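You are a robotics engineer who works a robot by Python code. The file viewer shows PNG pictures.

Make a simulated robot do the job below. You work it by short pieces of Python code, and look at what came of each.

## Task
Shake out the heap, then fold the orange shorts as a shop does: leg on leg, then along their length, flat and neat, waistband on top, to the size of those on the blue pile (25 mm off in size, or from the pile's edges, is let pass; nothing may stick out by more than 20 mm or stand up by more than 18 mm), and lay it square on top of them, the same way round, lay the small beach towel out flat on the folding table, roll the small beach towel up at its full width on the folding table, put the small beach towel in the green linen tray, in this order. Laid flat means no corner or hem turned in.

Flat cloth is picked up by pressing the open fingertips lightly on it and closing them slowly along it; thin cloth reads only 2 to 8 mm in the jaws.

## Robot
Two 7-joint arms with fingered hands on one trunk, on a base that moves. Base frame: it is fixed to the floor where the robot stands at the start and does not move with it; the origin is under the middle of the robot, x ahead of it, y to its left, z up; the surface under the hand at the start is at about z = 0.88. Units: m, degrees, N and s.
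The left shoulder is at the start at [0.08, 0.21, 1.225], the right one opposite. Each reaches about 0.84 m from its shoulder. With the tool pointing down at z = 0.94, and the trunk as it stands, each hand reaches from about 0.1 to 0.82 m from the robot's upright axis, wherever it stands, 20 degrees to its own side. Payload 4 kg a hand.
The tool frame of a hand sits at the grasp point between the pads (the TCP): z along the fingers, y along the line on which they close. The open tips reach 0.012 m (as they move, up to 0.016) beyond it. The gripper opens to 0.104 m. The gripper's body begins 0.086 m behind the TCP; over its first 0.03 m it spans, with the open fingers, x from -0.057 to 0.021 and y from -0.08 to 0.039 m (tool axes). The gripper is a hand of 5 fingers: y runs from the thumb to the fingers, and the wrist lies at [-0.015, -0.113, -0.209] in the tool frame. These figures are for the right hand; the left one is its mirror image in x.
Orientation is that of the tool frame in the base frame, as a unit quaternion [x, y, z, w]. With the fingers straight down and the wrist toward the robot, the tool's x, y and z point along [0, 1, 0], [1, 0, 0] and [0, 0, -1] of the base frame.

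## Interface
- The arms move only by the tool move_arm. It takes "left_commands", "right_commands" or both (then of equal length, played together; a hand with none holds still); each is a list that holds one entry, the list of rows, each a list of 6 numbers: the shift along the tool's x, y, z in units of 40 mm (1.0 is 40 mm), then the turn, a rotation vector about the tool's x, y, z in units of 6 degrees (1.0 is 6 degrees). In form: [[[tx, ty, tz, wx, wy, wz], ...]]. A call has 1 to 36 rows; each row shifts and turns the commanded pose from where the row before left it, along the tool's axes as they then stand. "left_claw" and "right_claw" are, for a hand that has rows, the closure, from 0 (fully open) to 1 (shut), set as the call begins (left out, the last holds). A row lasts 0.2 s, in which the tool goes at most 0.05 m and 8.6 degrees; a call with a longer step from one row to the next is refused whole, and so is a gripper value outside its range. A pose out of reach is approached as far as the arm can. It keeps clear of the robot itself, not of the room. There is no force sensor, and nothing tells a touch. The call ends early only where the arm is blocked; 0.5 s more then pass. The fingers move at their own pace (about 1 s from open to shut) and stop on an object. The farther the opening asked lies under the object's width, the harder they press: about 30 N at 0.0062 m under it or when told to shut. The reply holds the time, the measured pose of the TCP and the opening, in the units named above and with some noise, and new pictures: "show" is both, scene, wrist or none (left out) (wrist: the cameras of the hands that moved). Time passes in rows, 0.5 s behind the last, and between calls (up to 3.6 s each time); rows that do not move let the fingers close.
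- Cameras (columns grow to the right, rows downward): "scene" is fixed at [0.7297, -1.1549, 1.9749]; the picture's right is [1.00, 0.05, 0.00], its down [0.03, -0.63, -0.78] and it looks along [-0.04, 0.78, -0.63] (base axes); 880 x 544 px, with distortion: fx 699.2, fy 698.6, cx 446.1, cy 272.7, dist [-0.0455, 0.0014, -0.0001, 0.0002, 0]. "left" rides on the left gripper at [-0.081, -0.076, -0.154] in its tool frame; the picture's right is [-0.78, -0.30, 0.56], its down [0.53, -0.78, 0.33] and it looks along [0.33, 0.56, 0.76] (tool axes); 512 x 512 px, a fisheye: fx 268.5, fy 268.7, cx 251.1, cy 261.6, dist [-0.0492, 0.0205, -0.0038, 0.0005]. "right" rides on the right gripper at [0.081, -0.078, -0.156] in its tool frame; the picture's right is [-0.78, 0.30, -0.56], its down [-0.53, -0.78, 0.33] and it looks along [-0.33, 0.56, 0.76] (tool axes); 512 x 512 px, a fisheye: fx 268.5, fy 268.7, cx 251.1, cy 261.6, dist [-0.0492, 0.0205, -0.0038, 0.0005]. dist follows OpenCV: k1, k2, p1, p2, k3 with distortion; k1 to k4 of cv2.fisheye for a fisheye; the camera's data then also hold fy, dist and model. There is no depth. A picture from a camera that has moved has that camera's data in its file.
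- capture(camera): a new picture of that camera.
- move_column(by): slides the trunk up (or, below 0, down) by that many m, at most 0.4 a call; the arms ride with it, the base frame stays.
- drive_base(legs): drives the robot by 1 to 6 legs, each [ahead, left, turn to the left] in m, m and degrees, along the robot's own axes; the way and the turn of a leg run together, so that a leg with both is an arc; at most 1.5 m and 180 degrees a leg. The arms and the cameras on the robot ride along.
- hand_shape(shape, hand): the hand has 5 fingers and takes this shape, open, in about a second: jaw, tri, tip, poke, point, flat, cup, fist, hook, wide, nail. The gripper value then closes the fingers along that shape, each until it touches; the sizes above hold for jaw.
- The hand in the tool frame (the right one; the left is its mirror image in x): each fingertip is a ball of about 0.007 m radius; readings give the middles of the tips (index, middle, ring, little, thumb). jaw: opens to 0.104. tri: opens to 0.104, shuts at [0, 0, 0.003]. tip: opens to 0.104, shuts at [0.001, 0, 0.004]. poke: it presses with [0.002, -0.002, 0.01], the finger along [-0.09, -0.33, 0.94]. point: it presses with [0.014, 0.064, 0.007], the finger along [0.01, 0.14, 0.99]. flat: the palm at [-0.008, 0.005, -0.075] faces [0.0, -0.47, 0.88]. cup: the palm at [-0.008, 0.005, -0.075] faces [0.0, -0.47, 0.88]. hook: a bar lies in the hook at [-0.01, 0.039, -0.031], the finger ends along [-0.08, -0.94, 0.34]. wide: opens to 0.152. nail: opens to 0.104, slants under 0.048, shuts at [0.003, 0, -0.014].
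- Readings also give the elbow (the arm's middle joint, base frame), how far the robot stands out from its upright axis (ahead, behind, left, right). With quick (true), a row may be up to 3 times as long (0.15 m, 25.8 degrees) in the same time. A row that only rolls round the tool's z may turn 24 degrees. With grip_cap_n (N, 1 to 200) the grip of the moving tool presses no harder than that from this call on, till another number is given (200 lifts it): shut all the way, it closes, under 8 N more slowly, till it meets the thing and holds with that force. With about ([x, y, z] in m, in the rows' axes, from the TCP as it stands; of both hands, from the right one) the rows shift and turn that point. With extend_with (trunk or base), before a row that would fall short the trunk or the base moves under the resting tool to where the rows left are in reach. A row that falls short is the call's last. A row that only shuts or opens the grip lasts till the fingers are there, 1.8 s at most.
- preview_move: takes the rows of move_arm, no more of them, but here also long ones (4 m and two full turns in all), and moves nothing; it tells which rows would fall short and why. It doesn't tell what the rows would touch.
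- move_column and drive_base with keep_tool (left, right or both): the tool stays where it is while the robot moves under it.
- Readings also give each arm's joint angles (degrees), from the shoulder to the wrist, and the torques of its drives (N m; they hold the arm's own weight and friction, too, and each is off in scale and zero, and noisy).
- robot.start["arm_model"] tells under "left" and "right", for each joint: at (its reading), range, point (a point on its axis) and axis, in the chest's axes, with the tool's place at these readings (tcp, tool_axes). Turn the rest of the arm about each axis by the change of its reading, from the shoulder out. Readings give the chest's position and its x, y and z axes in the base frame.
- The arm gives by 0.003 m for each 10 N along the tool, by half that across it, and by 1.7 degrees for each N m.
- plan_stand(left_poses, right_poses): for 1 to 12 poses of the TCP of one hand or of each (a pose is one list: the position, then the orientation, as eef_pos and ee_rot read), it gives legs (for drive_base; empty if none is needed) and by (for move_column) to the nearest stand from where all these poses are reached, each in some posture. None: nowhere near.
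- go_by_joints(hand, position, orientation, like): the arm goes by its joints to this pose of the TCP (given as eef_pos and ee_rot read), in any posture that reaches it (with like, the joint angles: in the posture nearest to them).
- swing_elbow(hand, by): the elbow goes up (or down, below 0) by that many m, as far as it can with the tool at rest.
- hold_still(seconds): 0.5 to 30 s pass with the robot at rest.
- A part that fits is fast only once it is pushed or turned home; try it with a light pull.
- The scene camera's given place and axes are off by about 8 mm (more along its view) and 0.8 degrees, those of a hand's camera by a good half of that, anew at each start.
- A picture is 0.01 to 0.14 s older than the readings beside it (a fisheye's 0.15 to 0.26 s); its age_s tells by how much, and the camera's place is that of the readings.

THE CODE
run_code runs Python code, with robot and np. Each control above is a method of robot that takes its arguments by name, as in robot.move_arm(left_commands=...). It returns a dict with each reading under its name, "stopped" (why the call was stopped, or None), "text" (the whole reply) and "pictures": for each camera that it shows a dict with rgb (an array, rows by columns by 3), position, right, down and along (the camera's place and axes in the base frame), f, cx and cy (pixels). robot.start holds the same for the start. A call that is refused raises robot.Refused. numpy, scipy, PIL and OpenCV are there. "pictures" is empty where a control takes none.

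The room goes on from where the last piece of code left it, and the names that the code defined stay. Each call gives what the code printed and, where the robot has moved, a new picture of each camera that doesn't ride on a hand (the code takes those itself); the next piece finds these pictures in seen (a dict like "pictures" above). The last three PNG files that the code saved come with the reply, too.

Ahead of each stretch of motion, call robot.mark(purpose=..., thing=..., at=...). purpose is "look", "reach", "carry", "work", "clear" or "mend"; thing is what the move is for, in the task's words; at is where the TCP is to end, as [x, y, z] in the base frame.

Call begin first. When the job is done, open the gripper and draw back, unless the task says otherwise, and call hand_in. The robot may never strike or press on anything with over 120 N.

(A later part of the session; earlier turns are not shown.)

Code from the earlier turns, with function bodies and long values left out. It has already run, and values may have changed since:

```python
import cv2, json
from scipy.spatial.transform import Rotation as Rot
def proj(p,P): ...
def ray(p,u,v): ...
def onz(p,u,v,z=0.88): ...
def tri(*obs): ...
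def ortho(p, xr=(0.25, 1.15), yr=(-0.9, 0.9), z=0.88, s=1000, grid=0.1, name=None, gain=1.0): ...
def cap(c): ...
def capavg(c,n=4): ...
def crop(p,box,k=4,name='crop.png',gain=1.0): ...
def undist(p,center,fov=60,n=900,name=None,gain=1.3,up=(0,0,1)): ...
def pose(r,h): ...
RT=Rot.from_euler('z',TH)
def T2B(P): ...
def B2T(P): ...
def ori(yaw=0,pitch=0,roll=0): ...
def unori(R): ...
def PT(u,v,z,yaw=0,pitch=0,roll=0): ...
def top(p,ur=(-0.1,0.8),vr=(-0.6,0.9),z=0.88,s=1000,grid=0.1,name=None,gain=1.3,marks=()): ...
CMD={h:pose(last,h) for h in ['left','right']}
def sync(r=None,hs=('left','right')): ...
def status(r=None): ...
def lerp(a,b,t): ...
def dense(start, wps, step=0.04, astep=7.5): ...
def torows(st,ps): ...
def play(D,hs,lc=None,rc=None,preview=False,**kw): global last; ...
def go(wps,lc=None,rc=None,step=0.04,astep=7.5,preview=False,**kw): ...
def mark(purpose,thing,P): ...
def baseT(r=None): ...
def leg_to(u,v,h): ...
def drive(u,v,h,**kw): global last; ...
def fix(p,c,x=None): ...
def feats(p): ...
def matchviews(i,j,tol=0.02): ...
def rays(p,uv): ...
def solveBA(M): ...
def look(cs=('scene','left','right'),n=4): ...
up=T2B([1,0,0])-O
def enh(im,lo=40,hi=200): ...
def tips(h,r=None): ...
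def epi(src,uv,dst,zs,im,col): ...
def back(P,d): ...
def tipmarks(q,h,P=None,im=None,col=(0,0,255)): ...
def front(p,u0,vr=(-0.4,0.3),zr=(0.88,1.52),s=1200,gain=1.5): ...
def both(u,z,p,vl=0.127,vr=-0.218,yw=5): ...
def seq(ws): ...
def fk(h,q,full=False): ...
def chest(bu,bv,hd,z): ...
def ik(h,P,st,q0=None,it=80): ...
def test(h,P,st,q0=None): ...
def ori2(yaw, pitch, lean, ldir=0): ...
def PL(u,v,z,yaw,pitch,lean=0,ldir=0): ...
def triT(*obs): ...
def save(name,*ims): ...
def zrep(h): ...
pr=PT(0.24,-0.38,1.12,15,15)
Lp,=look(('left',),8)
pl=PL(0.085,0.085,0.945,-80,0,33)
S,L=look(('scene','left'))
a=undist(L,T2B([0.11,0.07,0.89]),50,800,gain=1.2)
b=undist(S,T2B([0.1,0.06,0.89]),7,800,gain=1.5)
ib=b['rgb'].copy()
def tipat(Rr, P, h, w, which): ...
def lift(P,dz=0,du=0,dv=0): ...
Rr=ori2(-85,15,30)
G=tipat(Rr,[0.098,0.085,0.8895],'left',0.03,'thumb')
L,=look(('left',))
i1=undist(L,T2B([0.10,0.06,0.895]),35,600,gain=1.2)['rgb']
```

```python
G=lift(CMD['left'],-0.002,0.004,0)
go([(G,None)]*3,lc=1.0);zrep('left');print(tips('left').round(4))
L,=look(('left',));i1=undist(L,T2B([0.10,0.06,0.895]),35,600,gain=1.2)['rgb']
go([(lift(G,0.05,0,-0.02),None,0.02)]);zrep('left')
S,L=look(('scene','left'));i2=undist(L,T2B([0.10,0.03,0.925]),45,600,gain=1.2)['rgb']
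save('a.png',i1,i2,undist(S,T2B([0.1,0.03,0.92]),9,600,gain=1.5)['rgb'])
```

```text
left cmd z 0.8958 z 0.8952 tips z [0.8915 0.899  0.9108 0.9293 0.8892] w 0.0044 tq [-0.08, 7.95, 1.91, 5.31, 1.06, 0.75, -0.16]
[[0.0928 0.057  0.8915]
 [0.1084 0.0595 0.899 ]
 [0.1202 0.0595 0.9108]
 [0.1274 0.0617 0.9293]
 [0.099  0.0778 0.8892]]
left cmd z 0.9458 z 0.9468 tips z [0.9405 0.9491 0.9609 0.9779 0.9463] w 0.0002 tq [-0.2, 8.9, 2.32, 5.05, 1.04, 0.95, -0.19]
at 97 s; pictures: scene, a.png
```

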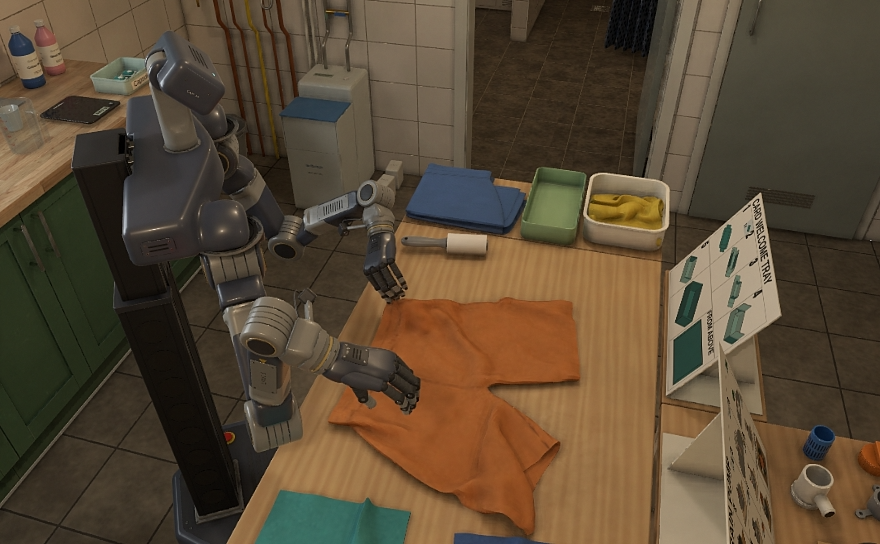

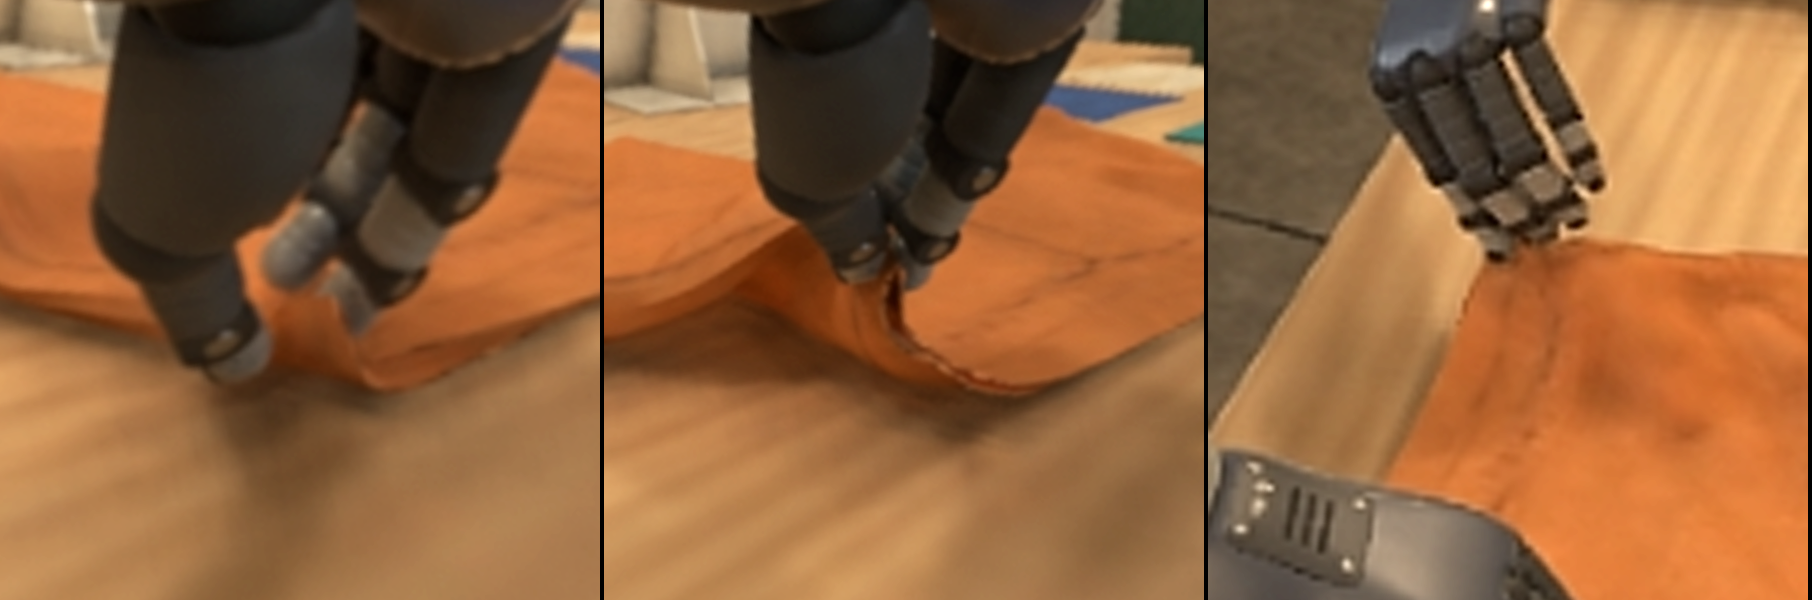

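```python
w=[(PL(0.14,-0.03,1.10,-55,20,20),None),(PT(0.25,0.0,1.31,-8,38,5),None)]
go(w,preview=True)
mark('mend','orange shorts',PT(0.25,0.0,1.56))
go(w,step=0.045);status()
drive(-0.304,-0.07,0,keep_tool='both');status()
last=robot.move_column(by=0.25);sync();status()
```

```text
every row is in reach
left fingertips at the last pose, as now bent (base frame): [[0.697, -0.061, 1.309], [0.696, -0.041, 1.308], [0.701, -0.025, 1.312], [0.698, -0.01, 1.323], [0.692, -0.048, 1.307]]
left T [2.4750e-01 6.0000e-04 1.3105e+00] ypr [-8.1 37.7  5.2] err mm [-2.5  0.6  0.5] ang 0.4 w 0.0002 J [-38, 83, -20, 75, 3, -83, 16] elb [-0.05  0.14  1.14]
right T [ 0.2413 -0.3794  1.1199] ypr [15.2 15.  -0.1] err mm [ 1.3  0.6 -0.1] ang 0.2 w 0.0473 J [87, 54, -5, 107, 57, -115, -17] elb [ 0.02 -0.39  1.  ]
base T [-0.3   -0.067] 33.9 chest z 1.1945 t 100.4 stopped None
left T [ 0.2471 -0.0053  1.3104] ypr [-8.9 37.9  5.5] err mm [0. 0. 0.] ang 0.0 w 0.0002 J [-11, 78, -12, 102, -7, -106, 8] elb [0.06 0.08 1.11]
right T [ 0.2381 -0.386   1.1188] ypr [14.6 14.8 -0.2] err mm [0. 0. 0.] ang 0.0 w 0.0473 J [46, 60, -25, 99, 51, -97, -4] elb [-0.06 -0.47  1.03]
base T [-0.308 -0.07 ] -0.6 chest z 1.1951 t 105.7 stopped None
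left T [ 0.2483 -0.0056  1.5584] ypr [-8.9 37.9  5.5] err mm [0. 0. 0.] ang 0.0 w 0.0002 J [-11, 78, -12, 102, -7, -106, 8] elb [0.06 0.08 1.36]
right T [ 0.2393 -0.3853  1.3684] ypr [14.6 14.7 -0.1] err mm [0. 0. 0.] ang 0.0 w 0.0473 J [46, 60, -25, 99, 51, -97, -4] elb [-0.06 -0.47  1.28]
base T [-0.308 -0.07 ] -0.6 chest z 1.4443 t 109.4 stopped None
at 109 s; pictures: scene
```

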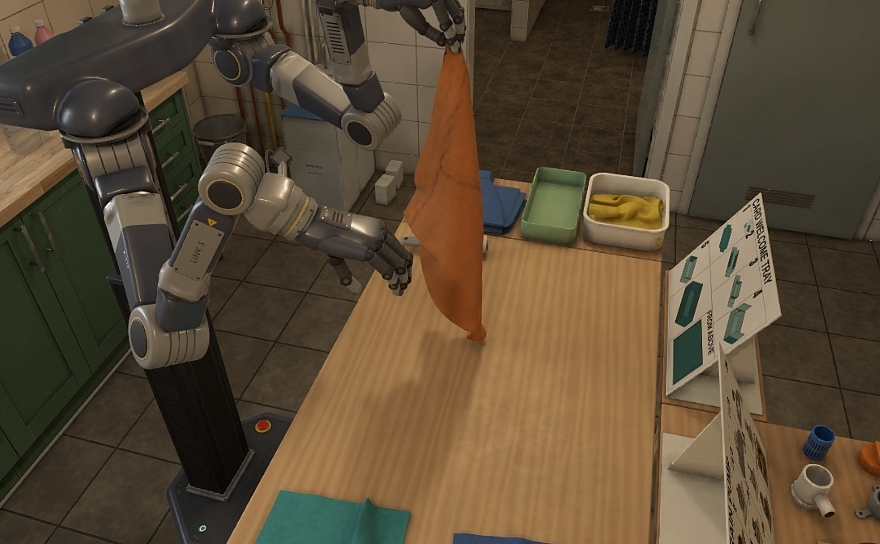

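```python
S,L,R=look(n=4)
c0=CMD['left'][0]
b=undist(S,c0+[0,0,-0.26],24,1000,gain=1.7)
a=undist(R,c0+[0,0,-0.3],50,1000,gain=1.8)
c=undist(L,c0+[0,0,-0.26],50,800,up=up,gain=1.4)
save('a.png',b['rgb'][:,200:800],a['rgb']);save('b.png',c['rgb'])
```

```text
at 113 s; pictures: a.png, b.png
```

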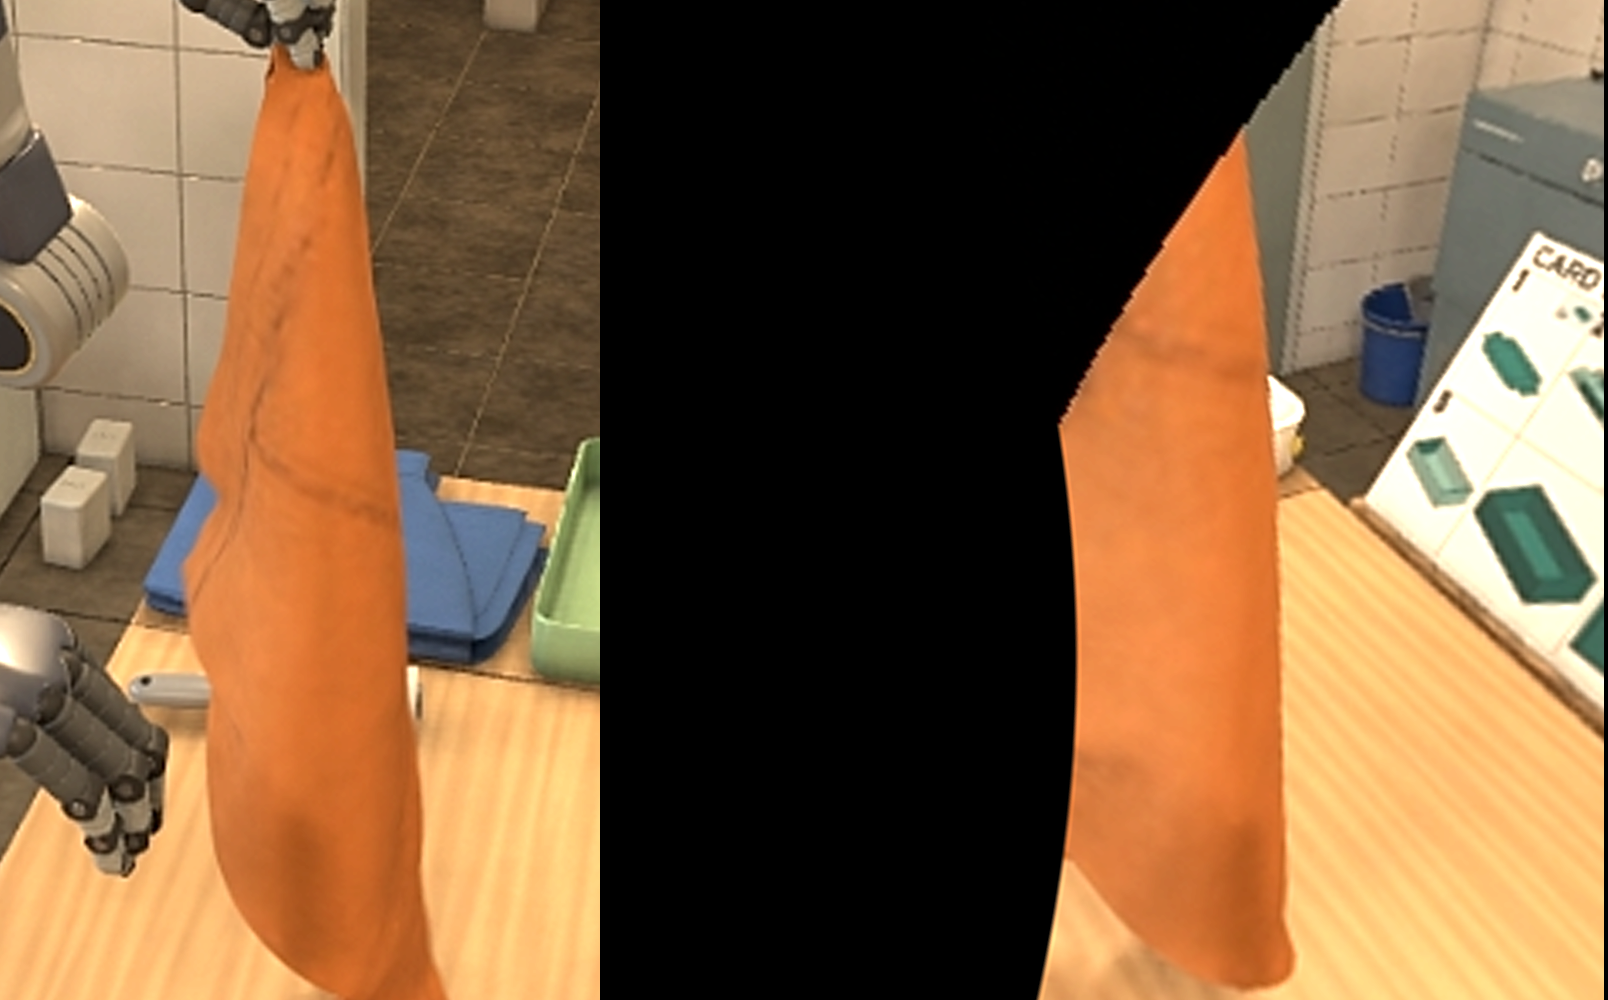

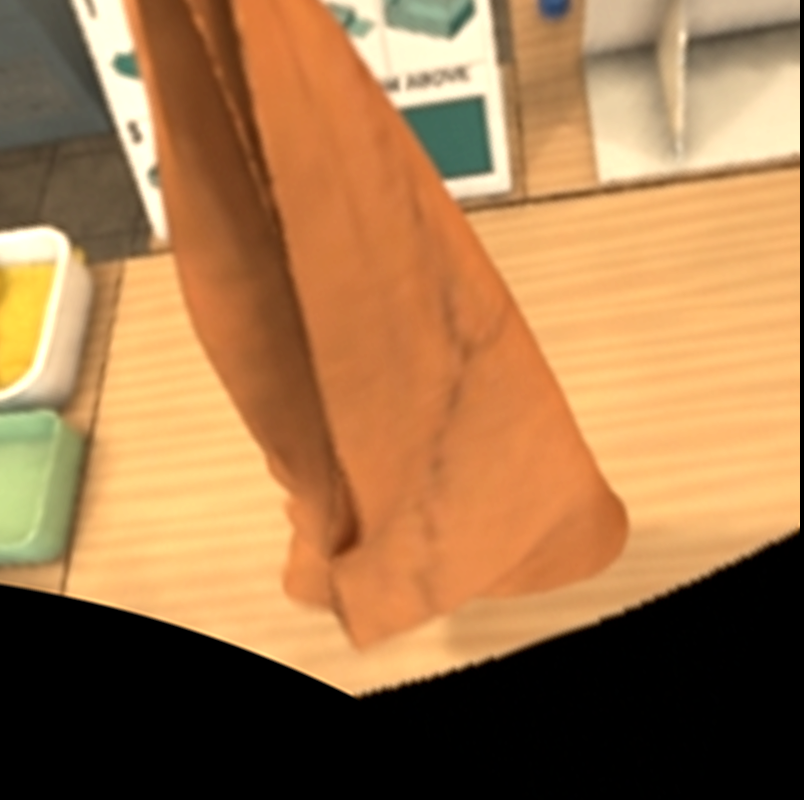

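```python
X,e=tri((b,185+200,570),(c,357,650));print(B2T(X).round(3),e)
X,e=tri((b,250+200,432),(c,466,345));print('centre seam',B2T(X).round(3),e, np.linalg.norm(X-c0))
st=(-0.308,-0.07,-0.6,1.444)
for yw,pt,rl in [(55,35,0),(60,25,0),(70,30,0)]:
    for P in [(0.27,0.1,1.58),(0.27,0.16,1.58)]:
        test('left',PT(*P,yw,pt,rl),st,last['left_joint angles'])
go([(PT(0.27,0.12,1.585,55,33),None)],preview=True);
```

```text
[0.163 0.038 1.208] [np.float64(0.0044932273417918655), np.float64(0.004493227341791742)]
centre seam [ 0.232 -0.045  1.363] [np.float64(0.0016456291898527327), np.float64(0.001645629189852958)] 0.2000127713054032
left [0.27 0.1  1.58] err 0.0 q [-18, 89, -17, 66, -59, -114, 32] elbow [0.06 0.05 1.42] wrist [ 0.13 -0.07  1.69]
left [0.27 0.16 1.58] err 0.0 q [-8, 87, -19, 73, -51, -114, 28] elbow [0.07 0.1  1.41] wrist [ 0.13 -0.01  1.69]
left [0.27 0.1  1.58] err 0.2 q [-25, 95, -3, 55, -70, -114, 33] elbow [0.04 0.01 1.45] wrist [ 0.16 -0.06  1.72]
left [0.27 0.16 1.58] err 0.0 q [-16, 93, -5, 62, -62, -114, 28] elbow [0.06 0.06 1.44] wrist [0.16 0.   1.72]
left [0.27 0.1  1.58] err 0.0 q [-27, 96, -2, 46, -80, -114, 41] elbow [ 0.04 -0.    1.46] wrist [ 0.18 -0.09  1.7 ]
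left [0.27 0.16 1.58] err 0.0 q [-18, 93, -7, 55, -71, -114, 36] elbow [0.06 0.05 1.44] wrist [ 0.18 -0.03  1.7 ]
every row is in reach
left fingertips at the last pose, as now bent (base frame): [[0.748, 0.059, 1.585], [0.73, 0.069, 1.583], [0.719, 0.082, 1.587], [0.705, 0.088, 1.597], [0.735, 0.062, 1.583]]
at 116 s; pictures: scene
```

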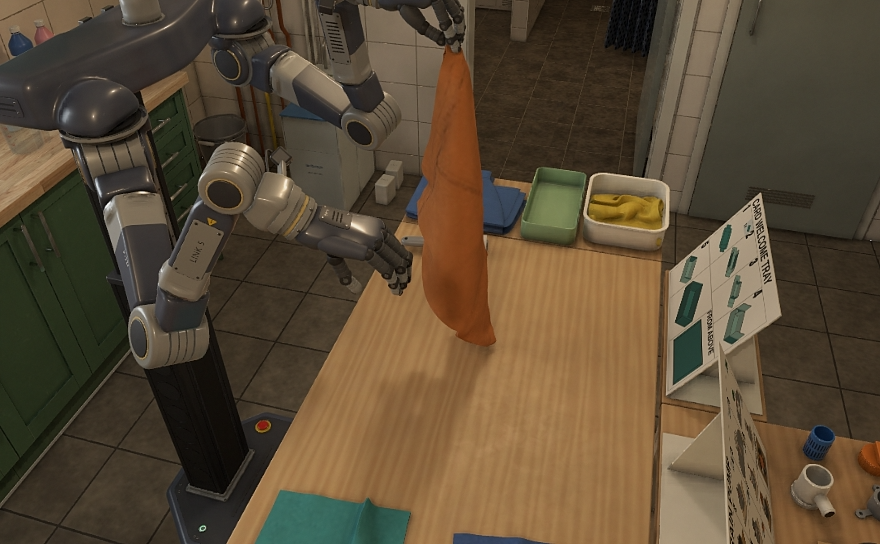

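```python
ims=[]
for k in range(4):
    L=fix(cap('left'),'left');ims.append(undist(L,c0+[0,0,-0.3],60,460,up=up,gain=1.3)['rgb'])
    if k<3: last=robot.hold_still(seconds=2)
save('a.png',*ims)
```

```text
at 125 s; pictures: scene, a.png
```

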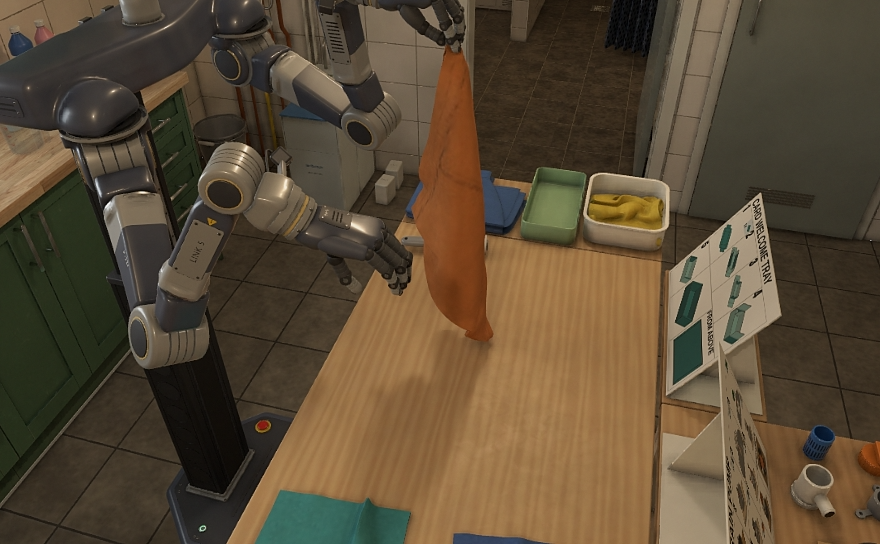

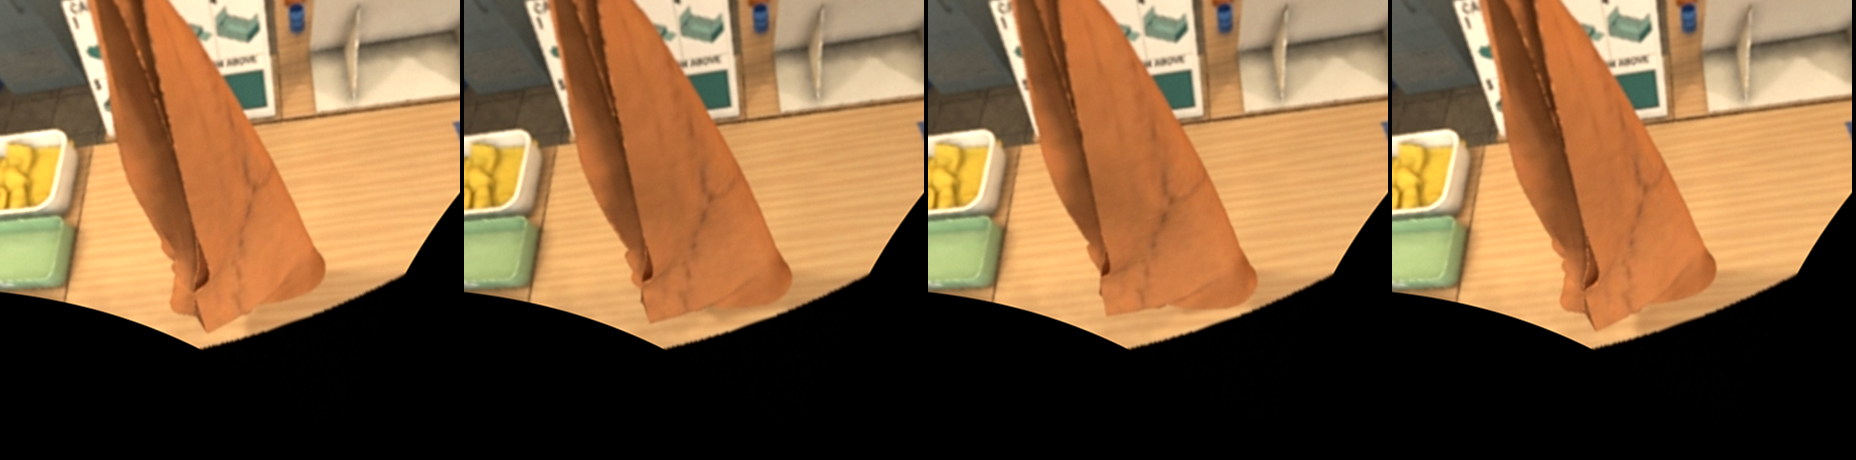

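```python
mark('mend','orange shorts',PT(0.28,0.08,1.56))
w=[(PT(0.28,0.08,1.565,58,28),None)]
go(w,preview=True)
go(w,astep=4.5);status()
last=robot.hold_still(seconds=3)
c0=CMD['left'][0]
ims=[];ims2=[]
for k in range(3):
    L=fix(cap('left'),'left');S=fix(cap('scene'),'scene');ims.append(undist(L,c0+[0,0,-0.3],60,600,up=up,gain=1.3)['rgb']);ims2.append(undist(S,c0+[0,0,-0.3],28,800,gain=1.6)['rgb'][:,150:650])
    if k<2: last=robot.hold_still(seconds=1.3)
save('a.png',*ims);save('b.png',*ims2)
```

```text
every row is in reach
left fingertips at the last pose, as now bent (base frame): [[0.749, 0.019, 1.564], [0.731, 0.027, 1.563], [0.72, 0.039, 1.567], [0.706, 0.046, 1.578], [0.736, 0.021, 1.564]]
left T [0.2811 0.0787 1.5683] ypr [58.1 28.1  0.1] err mm [ 1.1 -1.3  3.3] ang 0.3 w 0.0002 J [-31, 91, 3, 58, -78, -108, 33] elb [ 0.03 -0.02  1.43]
right T [ 0.2391 -0.386   1.3698] ypr [14.6 14.7 -0.1] err mm [-0.2 -0.6  1.4] ang 0.0 w 0.0473 J [46, 60, -25, 99, 51, -97, -4] elb [-0.06 -0.47  1.28]
base T [-0.308 -0.07 ] -0.6 chest z 1.4464 t 128.4 stopped None
at 134 s; pictures: scene, a.png, b.png
```

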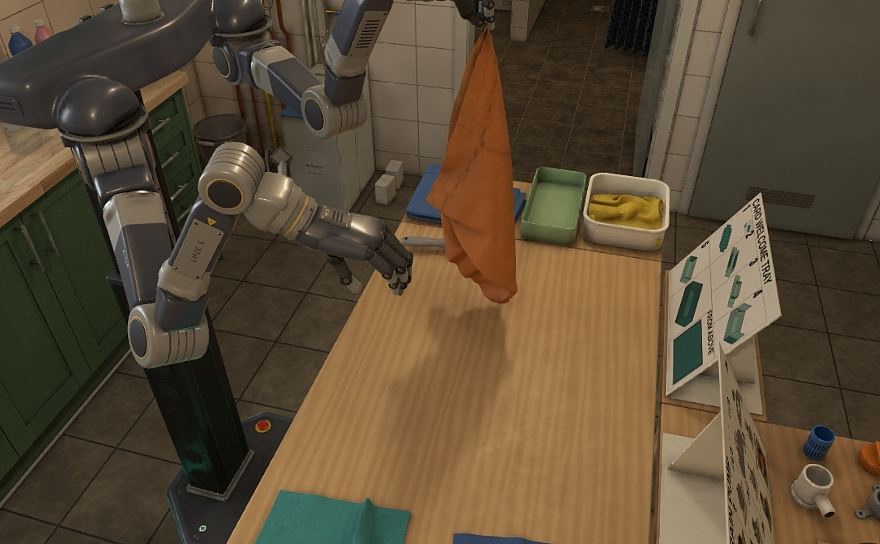

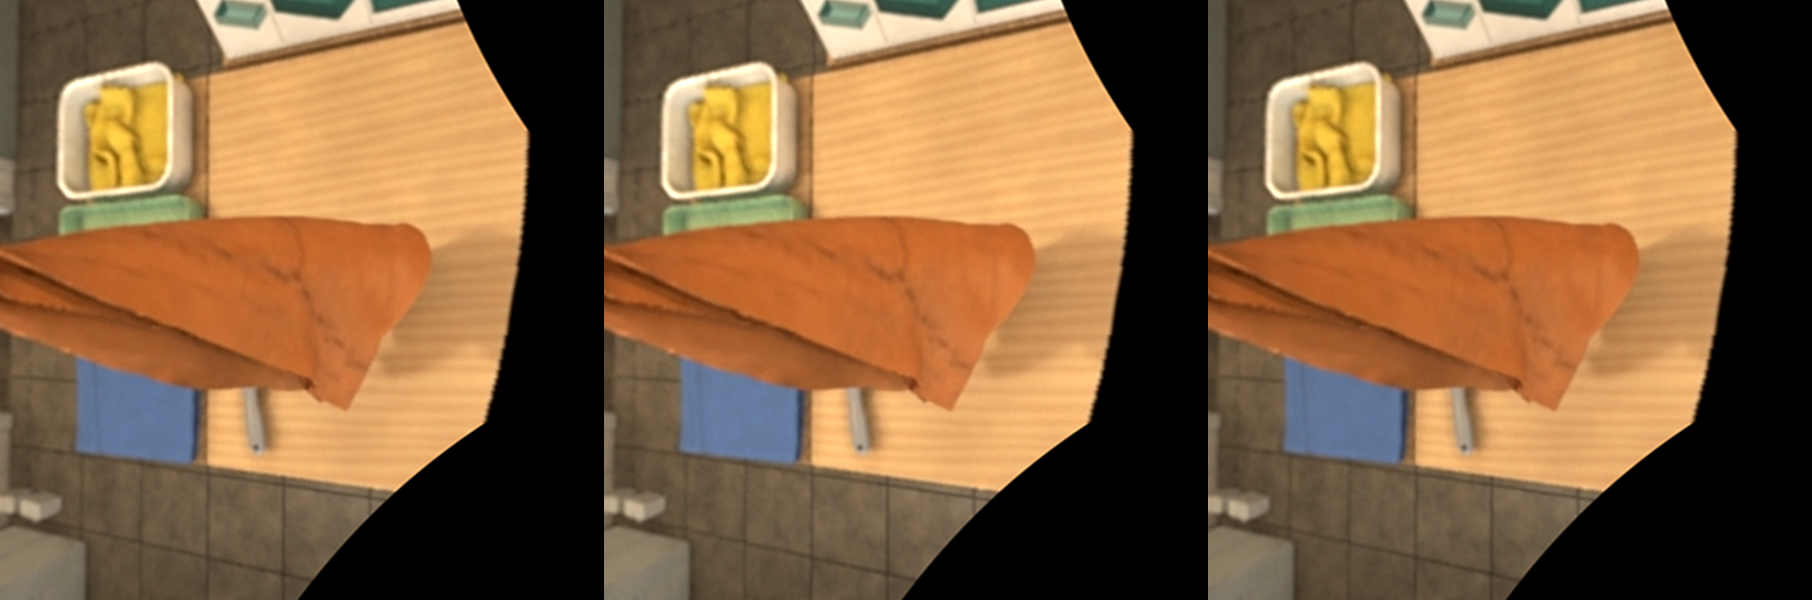

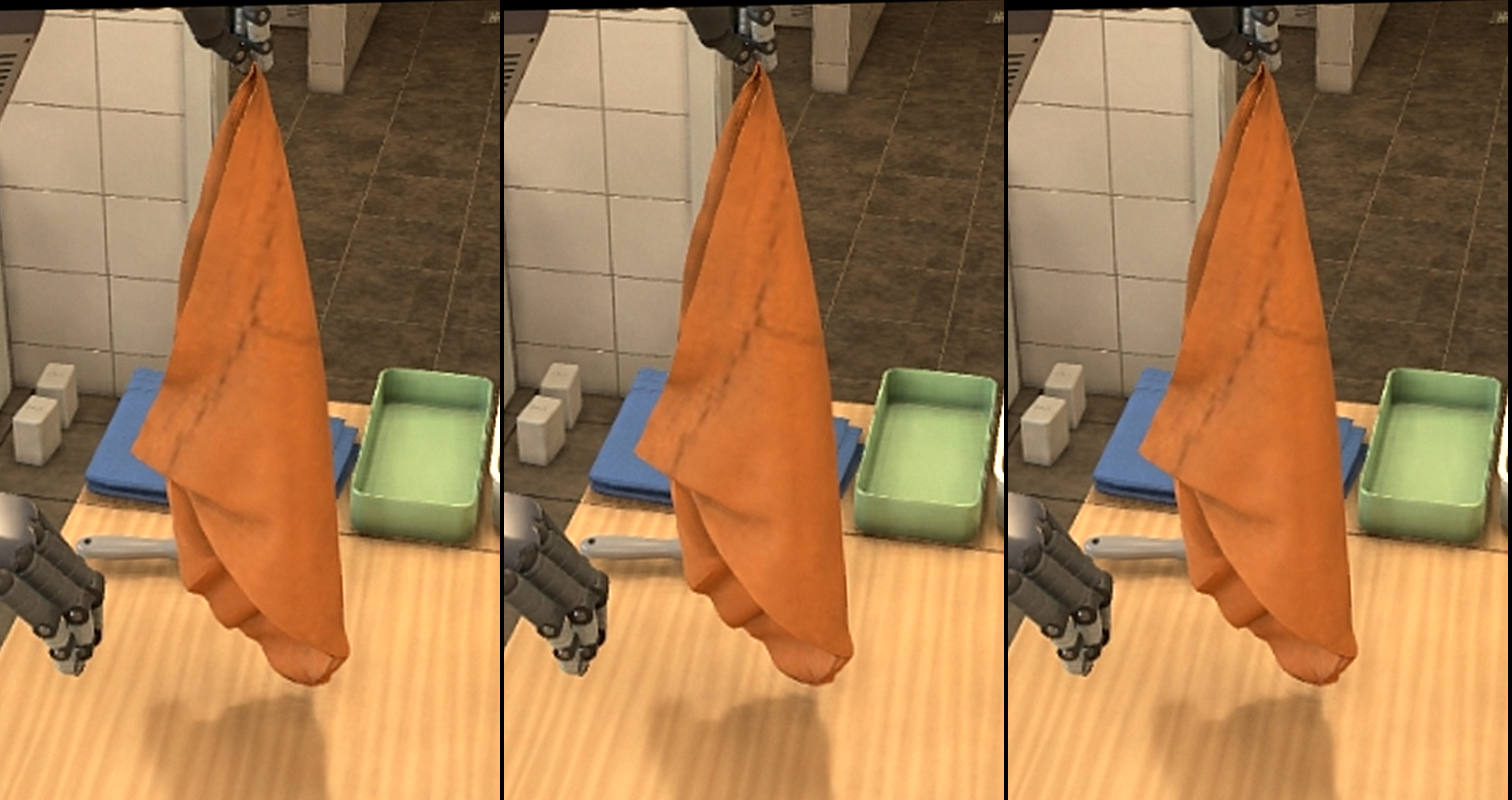

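```python
S,L=look(('scene','left'),8)
qa=undist(L,c0+[0,0,-0.3],60,600,up=up);qb=undist(S,c0+[0,0,-0.3],28,800)
Pc=tri((qa,347,409),(qb,133+150,452));Pb=tri((qa,357,368),(qb,169+150,476));Pm=tri((qa,298,275),(qb,255+150,320))
for P in (Pc,Pb,Pm): print(B2T(P[0]).round(4),np.round(P[1],4),np.linalg.norm(P[0]-c0).round(3))
print('centre to end along band',np.linalg.norm(Pb[0]-Pm[0]))
save('a.png',undist(L,Pc[0],22,800,up=up,gain=1.5)['rgb'],undist(S,Pc[0],9,800,gain=1.7)['rgb'])
```

```text
[0.1811 0.0547 1.215 ] [0.0001 0.0001] 0.365
[0.2155 0.0501 1.1973] [0.0014 0.0014] 0.374
[0.2932 0.0375 1.3675] [0.0005 0.0005] 0.202
centre to end along band 0.1874925163462043
at 134 s; pictures: a.png
```

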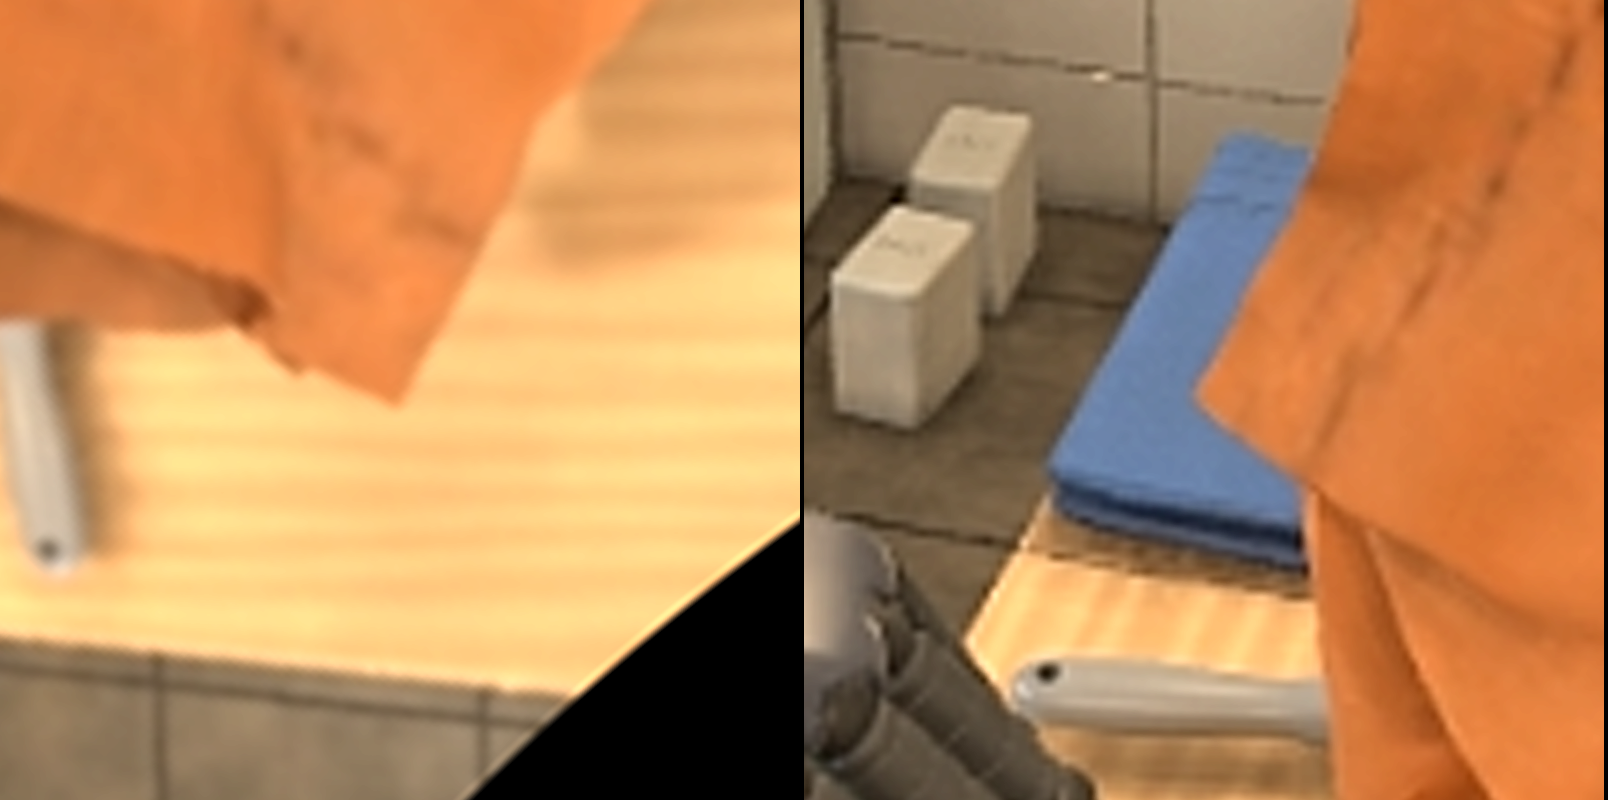

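```python
st=(-0.308,-0.07,-0.6,1.446)
def zy(P,z,y):
    z=np.array(z,float);z/=np.linalg.norm(z);y=np.array(y,float);y-=z*(y@z);y/=np.linalg.norm(y)
    return (T2B(P),RT*Rot.from_matrix(np.stack([np.cross(y,z),y,z],1)))
def sidegrip(P,yaw,dip): 
    a=np.radians(yaw);d=np.radians(dip)
    return zy(P,[np.cos(a)*np.cos(d),np.sin(a)*np.cos(d),-np.sin(d)],[np.sin(a),-np.cos(a),0])
for yw,pt,P in [(85,25,(0.24,0.1,1.56)),(85,35,(0.22,0.12,1.56)),(95,30,(0.2,0.12,1.56))]:
    test('left',PT(*P,yw,pt),st,last['left_joint angles'])
for P,yw in [((0.204,0.06,1.224),20),((0.204,0.06,1.224),35),((0.17,0.05,1.22),45)]:
    for dip in [15,35]: test('right',sidegrip(P,yw,dip),st,last['right_joint angles'])
go([(None,back(sidegrip((0.204,0.06,1.224),25,25),0.06)),(None,sidegrip((0.204,0.06,1.224),25,25))],preview=True);
```

```text
left [0.24 0.1  1.56] err 0.1 q [-39, 101, 31, 39, -117, -114, 53] elbow [-0.01 -0.06  1.49] wrist [ 0.2  -0.09  1.7 ]
left [0.22 0.12 1.56] err 0.1 q [-34, 89, 11, 53, -107, -114, 42] elbow [ 0.02 -0.03  1.42] wrist [ 0.18 -0.09  1.67]
left [0.2  0.12 1.56] err 0.1 q [-42, 98, 37, 46, -133, -114, 53] elbow [-0.02 -0.07  1.48] wrist [ 0.2  -0.08  1.68]
right [0.204 0.06  1.224] err 0.0 q [-36, 37, -44, 71, -54, -97, 163] elbow [-0.09 -0.19  1.2 ] wrist [-0.03  0.1   1.26]
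right [0.204 0.06  1.224] err 0.1 q [-37, 45, -40, 72, -37, -106, 145] elbow [-0.06 -0.17  1.22] wrist [-0.01  0.1   1.33]
right [0.204 0.06  1.224] err 0.0 q [-25, 27, -47, 85, -55, -79, 154] elbow [-0.11 -0.24  1.17] wrist [-0.03  0.03  1.26]
right [0.204 0.06  1.224] err 0.1 q [-27, 38, -44, 86, -34, -94, 134] elbow [-0.07 -0.21  1.2 ] wrist [-0.01  0.05  1.33]
right [0.17 0.05 1.22] err 0.0 q [-13, 17, -54, 97, -55, -68, 147] elbow [-0.16 -0.28  1.16] wrist [-0.06 -0.02  1.26]
right [0.17 0.05 1.22] err 0.0 q [-19, 29, -49, 98, -34, -88, 126] elbow [-0.1  -0.25  1.18] wrist [-0.04  0.    1.33]
every row is in reach
right fingertips at the last pose, as now bent (base frame): [[0.673, -0.012, 1.228], [0.666, -0.014, 1.213], [0.656, -0.017, 1.199], [0.64, -0.023, 1.191], [0.656, 0.047, 1.223]]
at 134 s; pictures: scene
```

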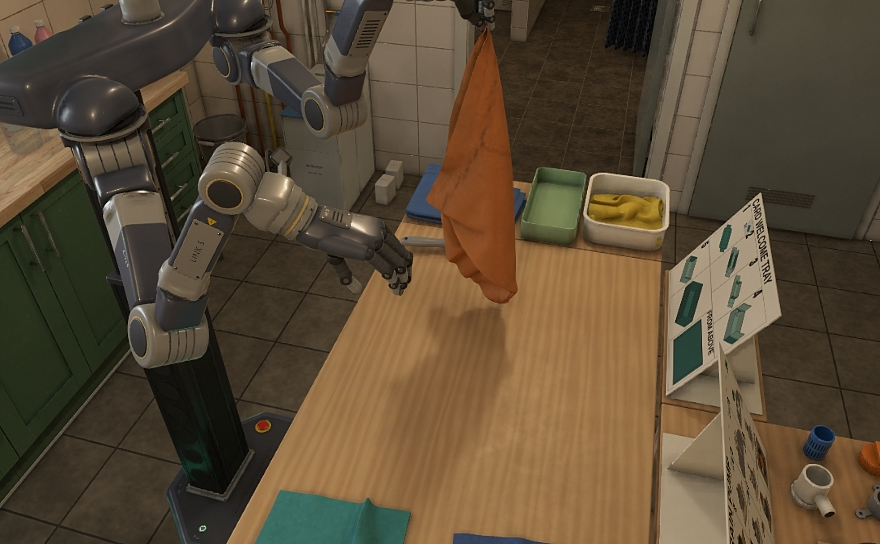

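```python
sync()
G=sidegrip((0.203,0.060,1.224),22,18)
mid=lerp(CMD['right'],back(G,0.06),0.6);mid=(T2B([0.14,-0.13,1.27]),mid[1])
w=[(None,mid),(None,back(G,0.055))]
go(w,preview=True)
mark('mend','orange shorts',G)
go(w,rc=0.6,step=0.045,astep=8);status()
S,L,R=look()
a=undist(R,G[0],50,700,gain=1.7);c=undist(L,G[0],25,700,up=up,gain=1.4)
save('a.png',tipmarks(a,'right',G),tipmarks(c,'right',G))
```

```text
every row is in reach
right fingertips at the last pose, as now bent (base frame): [[0.619, -0.021, 1.245], [0.614, -0.022, 1.229], [0.605, -0.024, 1.214], [0.59, -0.029, 1.204], [0.606, 0.039, 1.239]]
left T [0.2794 0.0822 1.566 ] ypr [58.1 28.1  0.1] err mm [-1.8  3.5 -2.3] ang 0.0 w 0.0002 J [-31, 92, 3, 57, -78, -108, 33] elb [ 0.03 -0.02  1.43]
right T [0.1519 0.0413 1.2401] ypr [-67.9   0.3  71.9] err mm [-2.6  0.9 -0.9] ang 0.3 w 0.0431 J [-35, 32, -48, 86, -55, -105, 154] elb [-0.1  -0.21  1.18]
base T [-0.308 -0.07 ] -0.6 chest z 1.445 t 137.8 stopped None
at 138 s; pictures: scene, a.png
```

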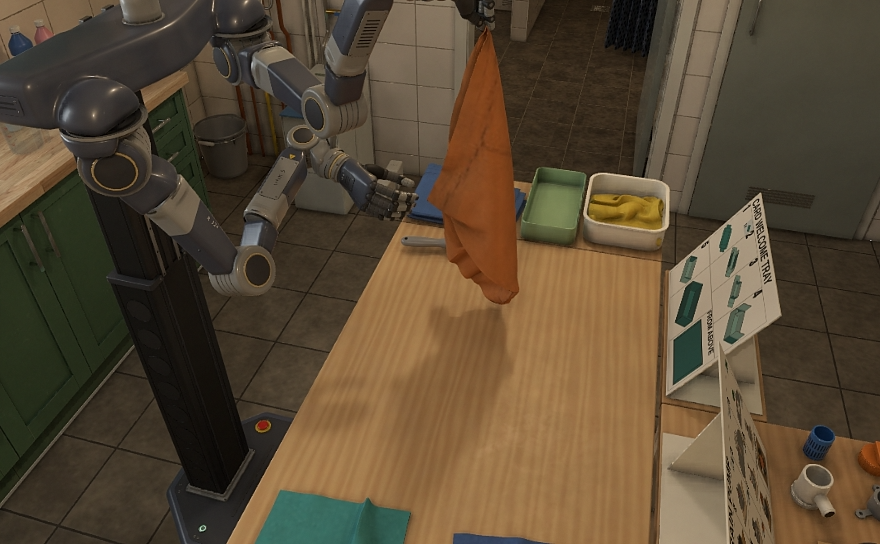

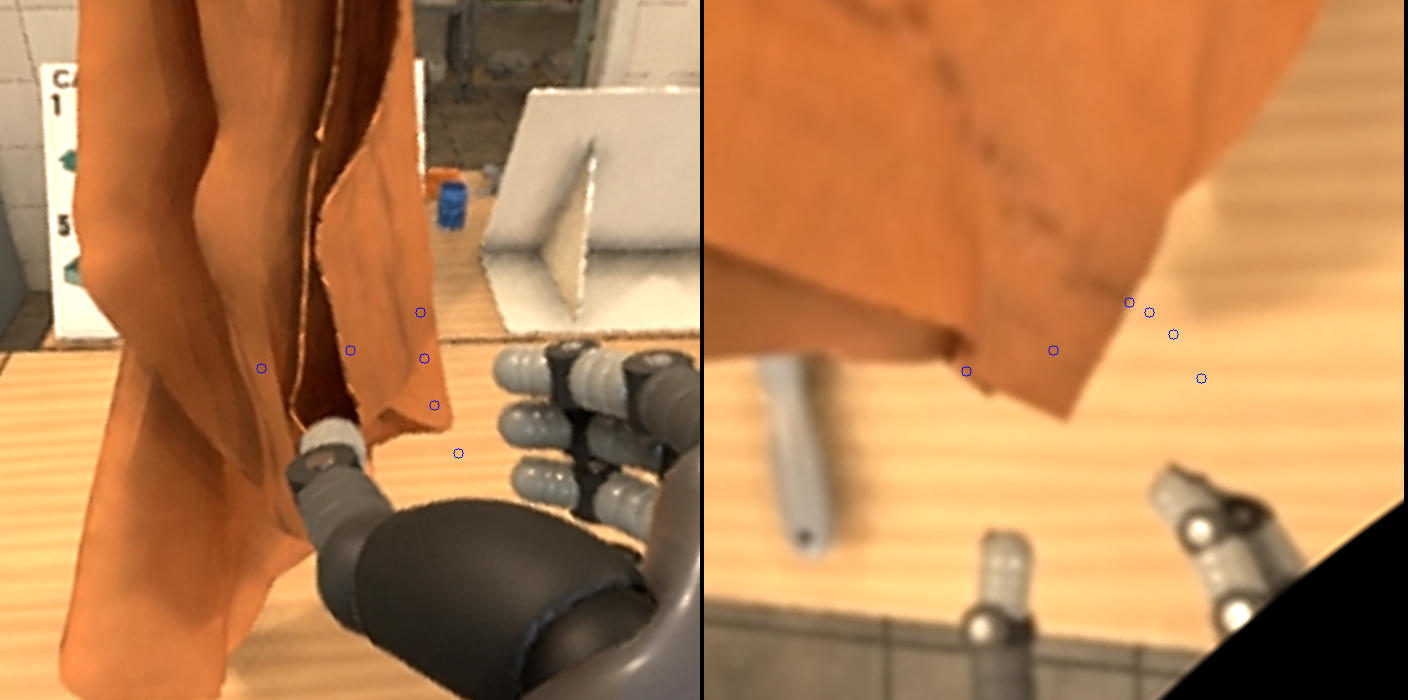

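```python
G=sidegrip((0.203,0.065,1.223),22,18)
go([(None,G)],step=0.025)
go([(None,G)]*4,rc=1.0);status()
S,L,R=look()
a=undist(R,G[0],50,700,gain=1.7);c=undist(L,G[0],25,700,up=up,gain=1.4)
save('a.png',a['rgb'],c['rgb'])
print(np.linalg.norm(CMD['left'][0]-CMD['right'][0]))
```

```text
left T [0.2794 0.0821 1.566 ] ypr [58.1 28.1  0.1] err mm [-1.8  3.4 -2.3] ang 0.0 w 0.0002 J [-31, 91, 3, 58, -78, -108, 33] elb [ 0.03 -0.02  1.43]
right T [0.2023 0.0644 1.2213] ypr [-67.9   0.3  71.9] err mm [-0.7 -0.6 -1.7] ang 0.3 w 0.008 J [-38, 36, -41, 73, -54, -96, 158] elb [-0.09 -0.19  1.2 ]
base T [-0.308 -0.07 ] -0.6 chest z 1.4455 t 140.8 stopped None
0.3542981639749654
at 142 s; pictures: scene, a.png
```

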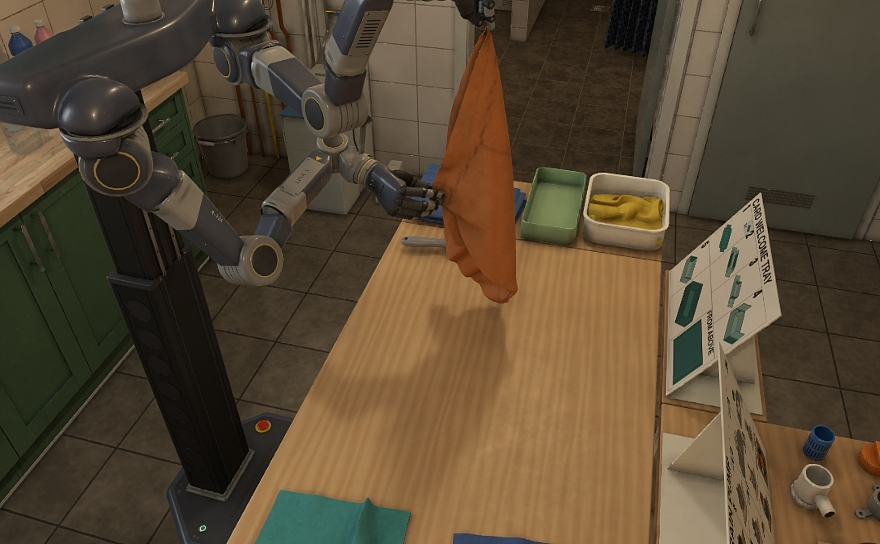

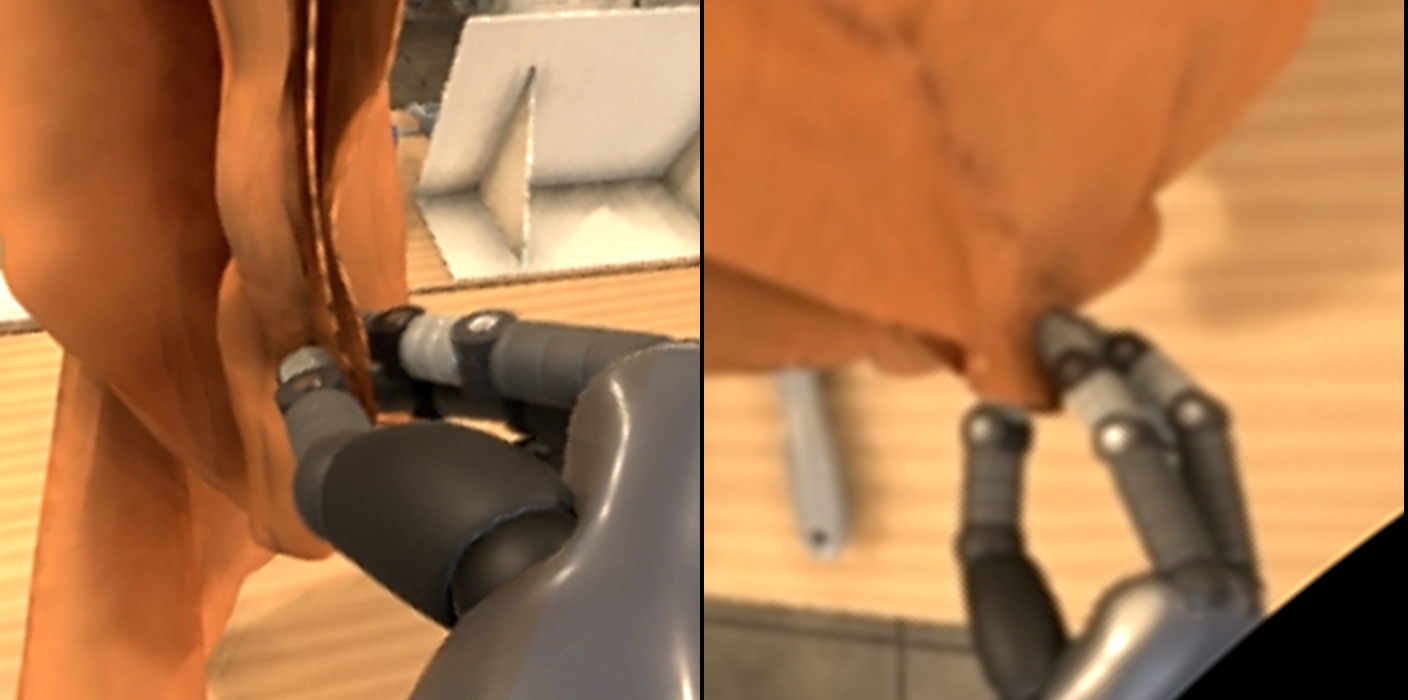

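```python
def inpl(P,a): return (P[0],P[1]*Rot.from_euler('y',a,degrees=True))
VL,VR=0.140,-0.216
def both(u,z,p): return (inpl(PT(u,VL,z,0,p),-28),inpl(PT(u,VR,z,0,p),8))
pl,pr=both(0.27,1.48,35)
print(RT.inv().apply(pl[1].apply([0,0,1])),RT.inv().apply(pr[1].apply([0,0,1])))
ml=lerp(CMD['left'],pl,0.5);mr=lerp(CMD['right'],pr,0.5);mr=(T2B([0.235,-0.11,1.31]),mr[1])
w=[(ml,mr),(pl,pr)]
D=dense(CMD,w,0.035,6.5);print([round(np.linalg.norm(a_[0]-b_[0]),3) for a_,b_ in zip(D['left'],D['right'])])
r=go(w,step=0.035,astep=6.5,preview=True)
```

```text
[ 0.50643793 -0.46947156 -0.72326833] [ 0.56799443  0.1391731  -0.81118011]
[np.float64(0.337), np.float64(0.323), np.float64(0.313), np.float64(0.306), np.float64(0.303), np.float64(0.304), np.float64(0.309), np.float64(0.303), np.float64(0.302), np.float64(0.305), np.float64(0.312), np.float64(0.323), np.float64(0.338), np.float64(0.356)]
every row is in reach
left fingertips at the last pose, as now bent (base frame): [[0.743, 0.072, 1.48], [0.747, 0.089, 1.47], [0.754, 0.105, 1.468], [0.757, 0.122, 1.471], [0.742, 0.084, 1.475]]
right fingertips at the last pose, as now bent (base frame): [[0.672, -0.26, 1.478], [0.668, -0.278, 1.475], [0.664, -0.294, 1.476], [0.656, -0.309, 1.486], [0.661, -0.264, 1.472]]
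at 144 s; pictures: scene
```

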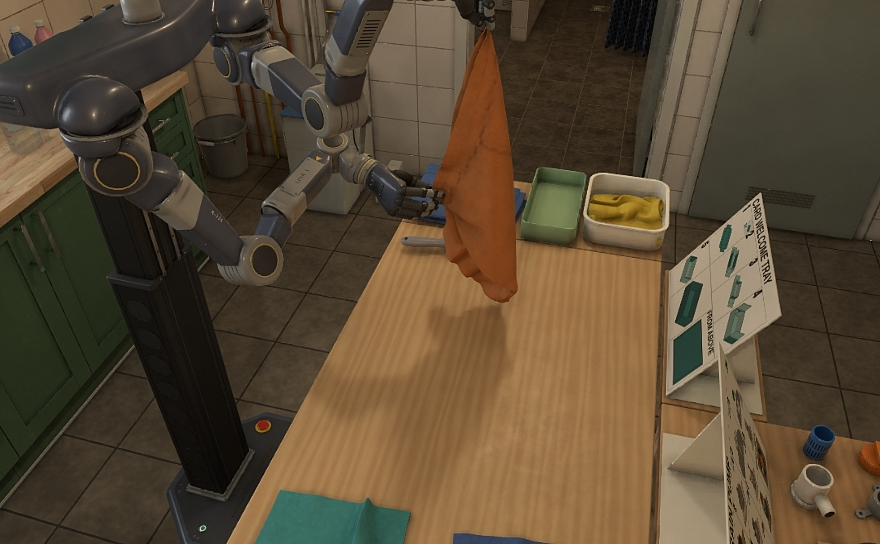

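```python
mark('work','orange shorts',pr)
go(w,step=0.035,astep=6.5);status()
last=robot.hold_still(seconds=2)
S,L,R=look()
save('a.png',front(L,0.28),front(R,0.28,gain=1.7))
save('b.png',crop(L,(0,0,512,512),2,None)[100:,100:],crop(R,(0,0,512,512),2,None,1.3)[100:,:900])
```

```text
left T [0.267  0.1416 1.4793] ypr [ -0.2  35.2 -28.1] err mm [-3.   1.6 -0.7] ang 0.3 w 0.0002 J [-32, 104, 75, 105, -29, -101, -58] elb [ 0.01 -0.04  1.51]
right T [ 0.268  -0.2147  1.4803] ypr [ 0.3 34.9  7.8] err mm [-2.   1.3  0.3] ang 0.3 w 0.0 J [17, 66, -25, 109, 19, -95, 27] elb [ 0.03 -0.37  1.31]
base T [-0.308 -0.07 ] -0.6 chest z 1.4451 t 147.8 stopped None
at 150 s; pictures: scene, a.png, b.png
```

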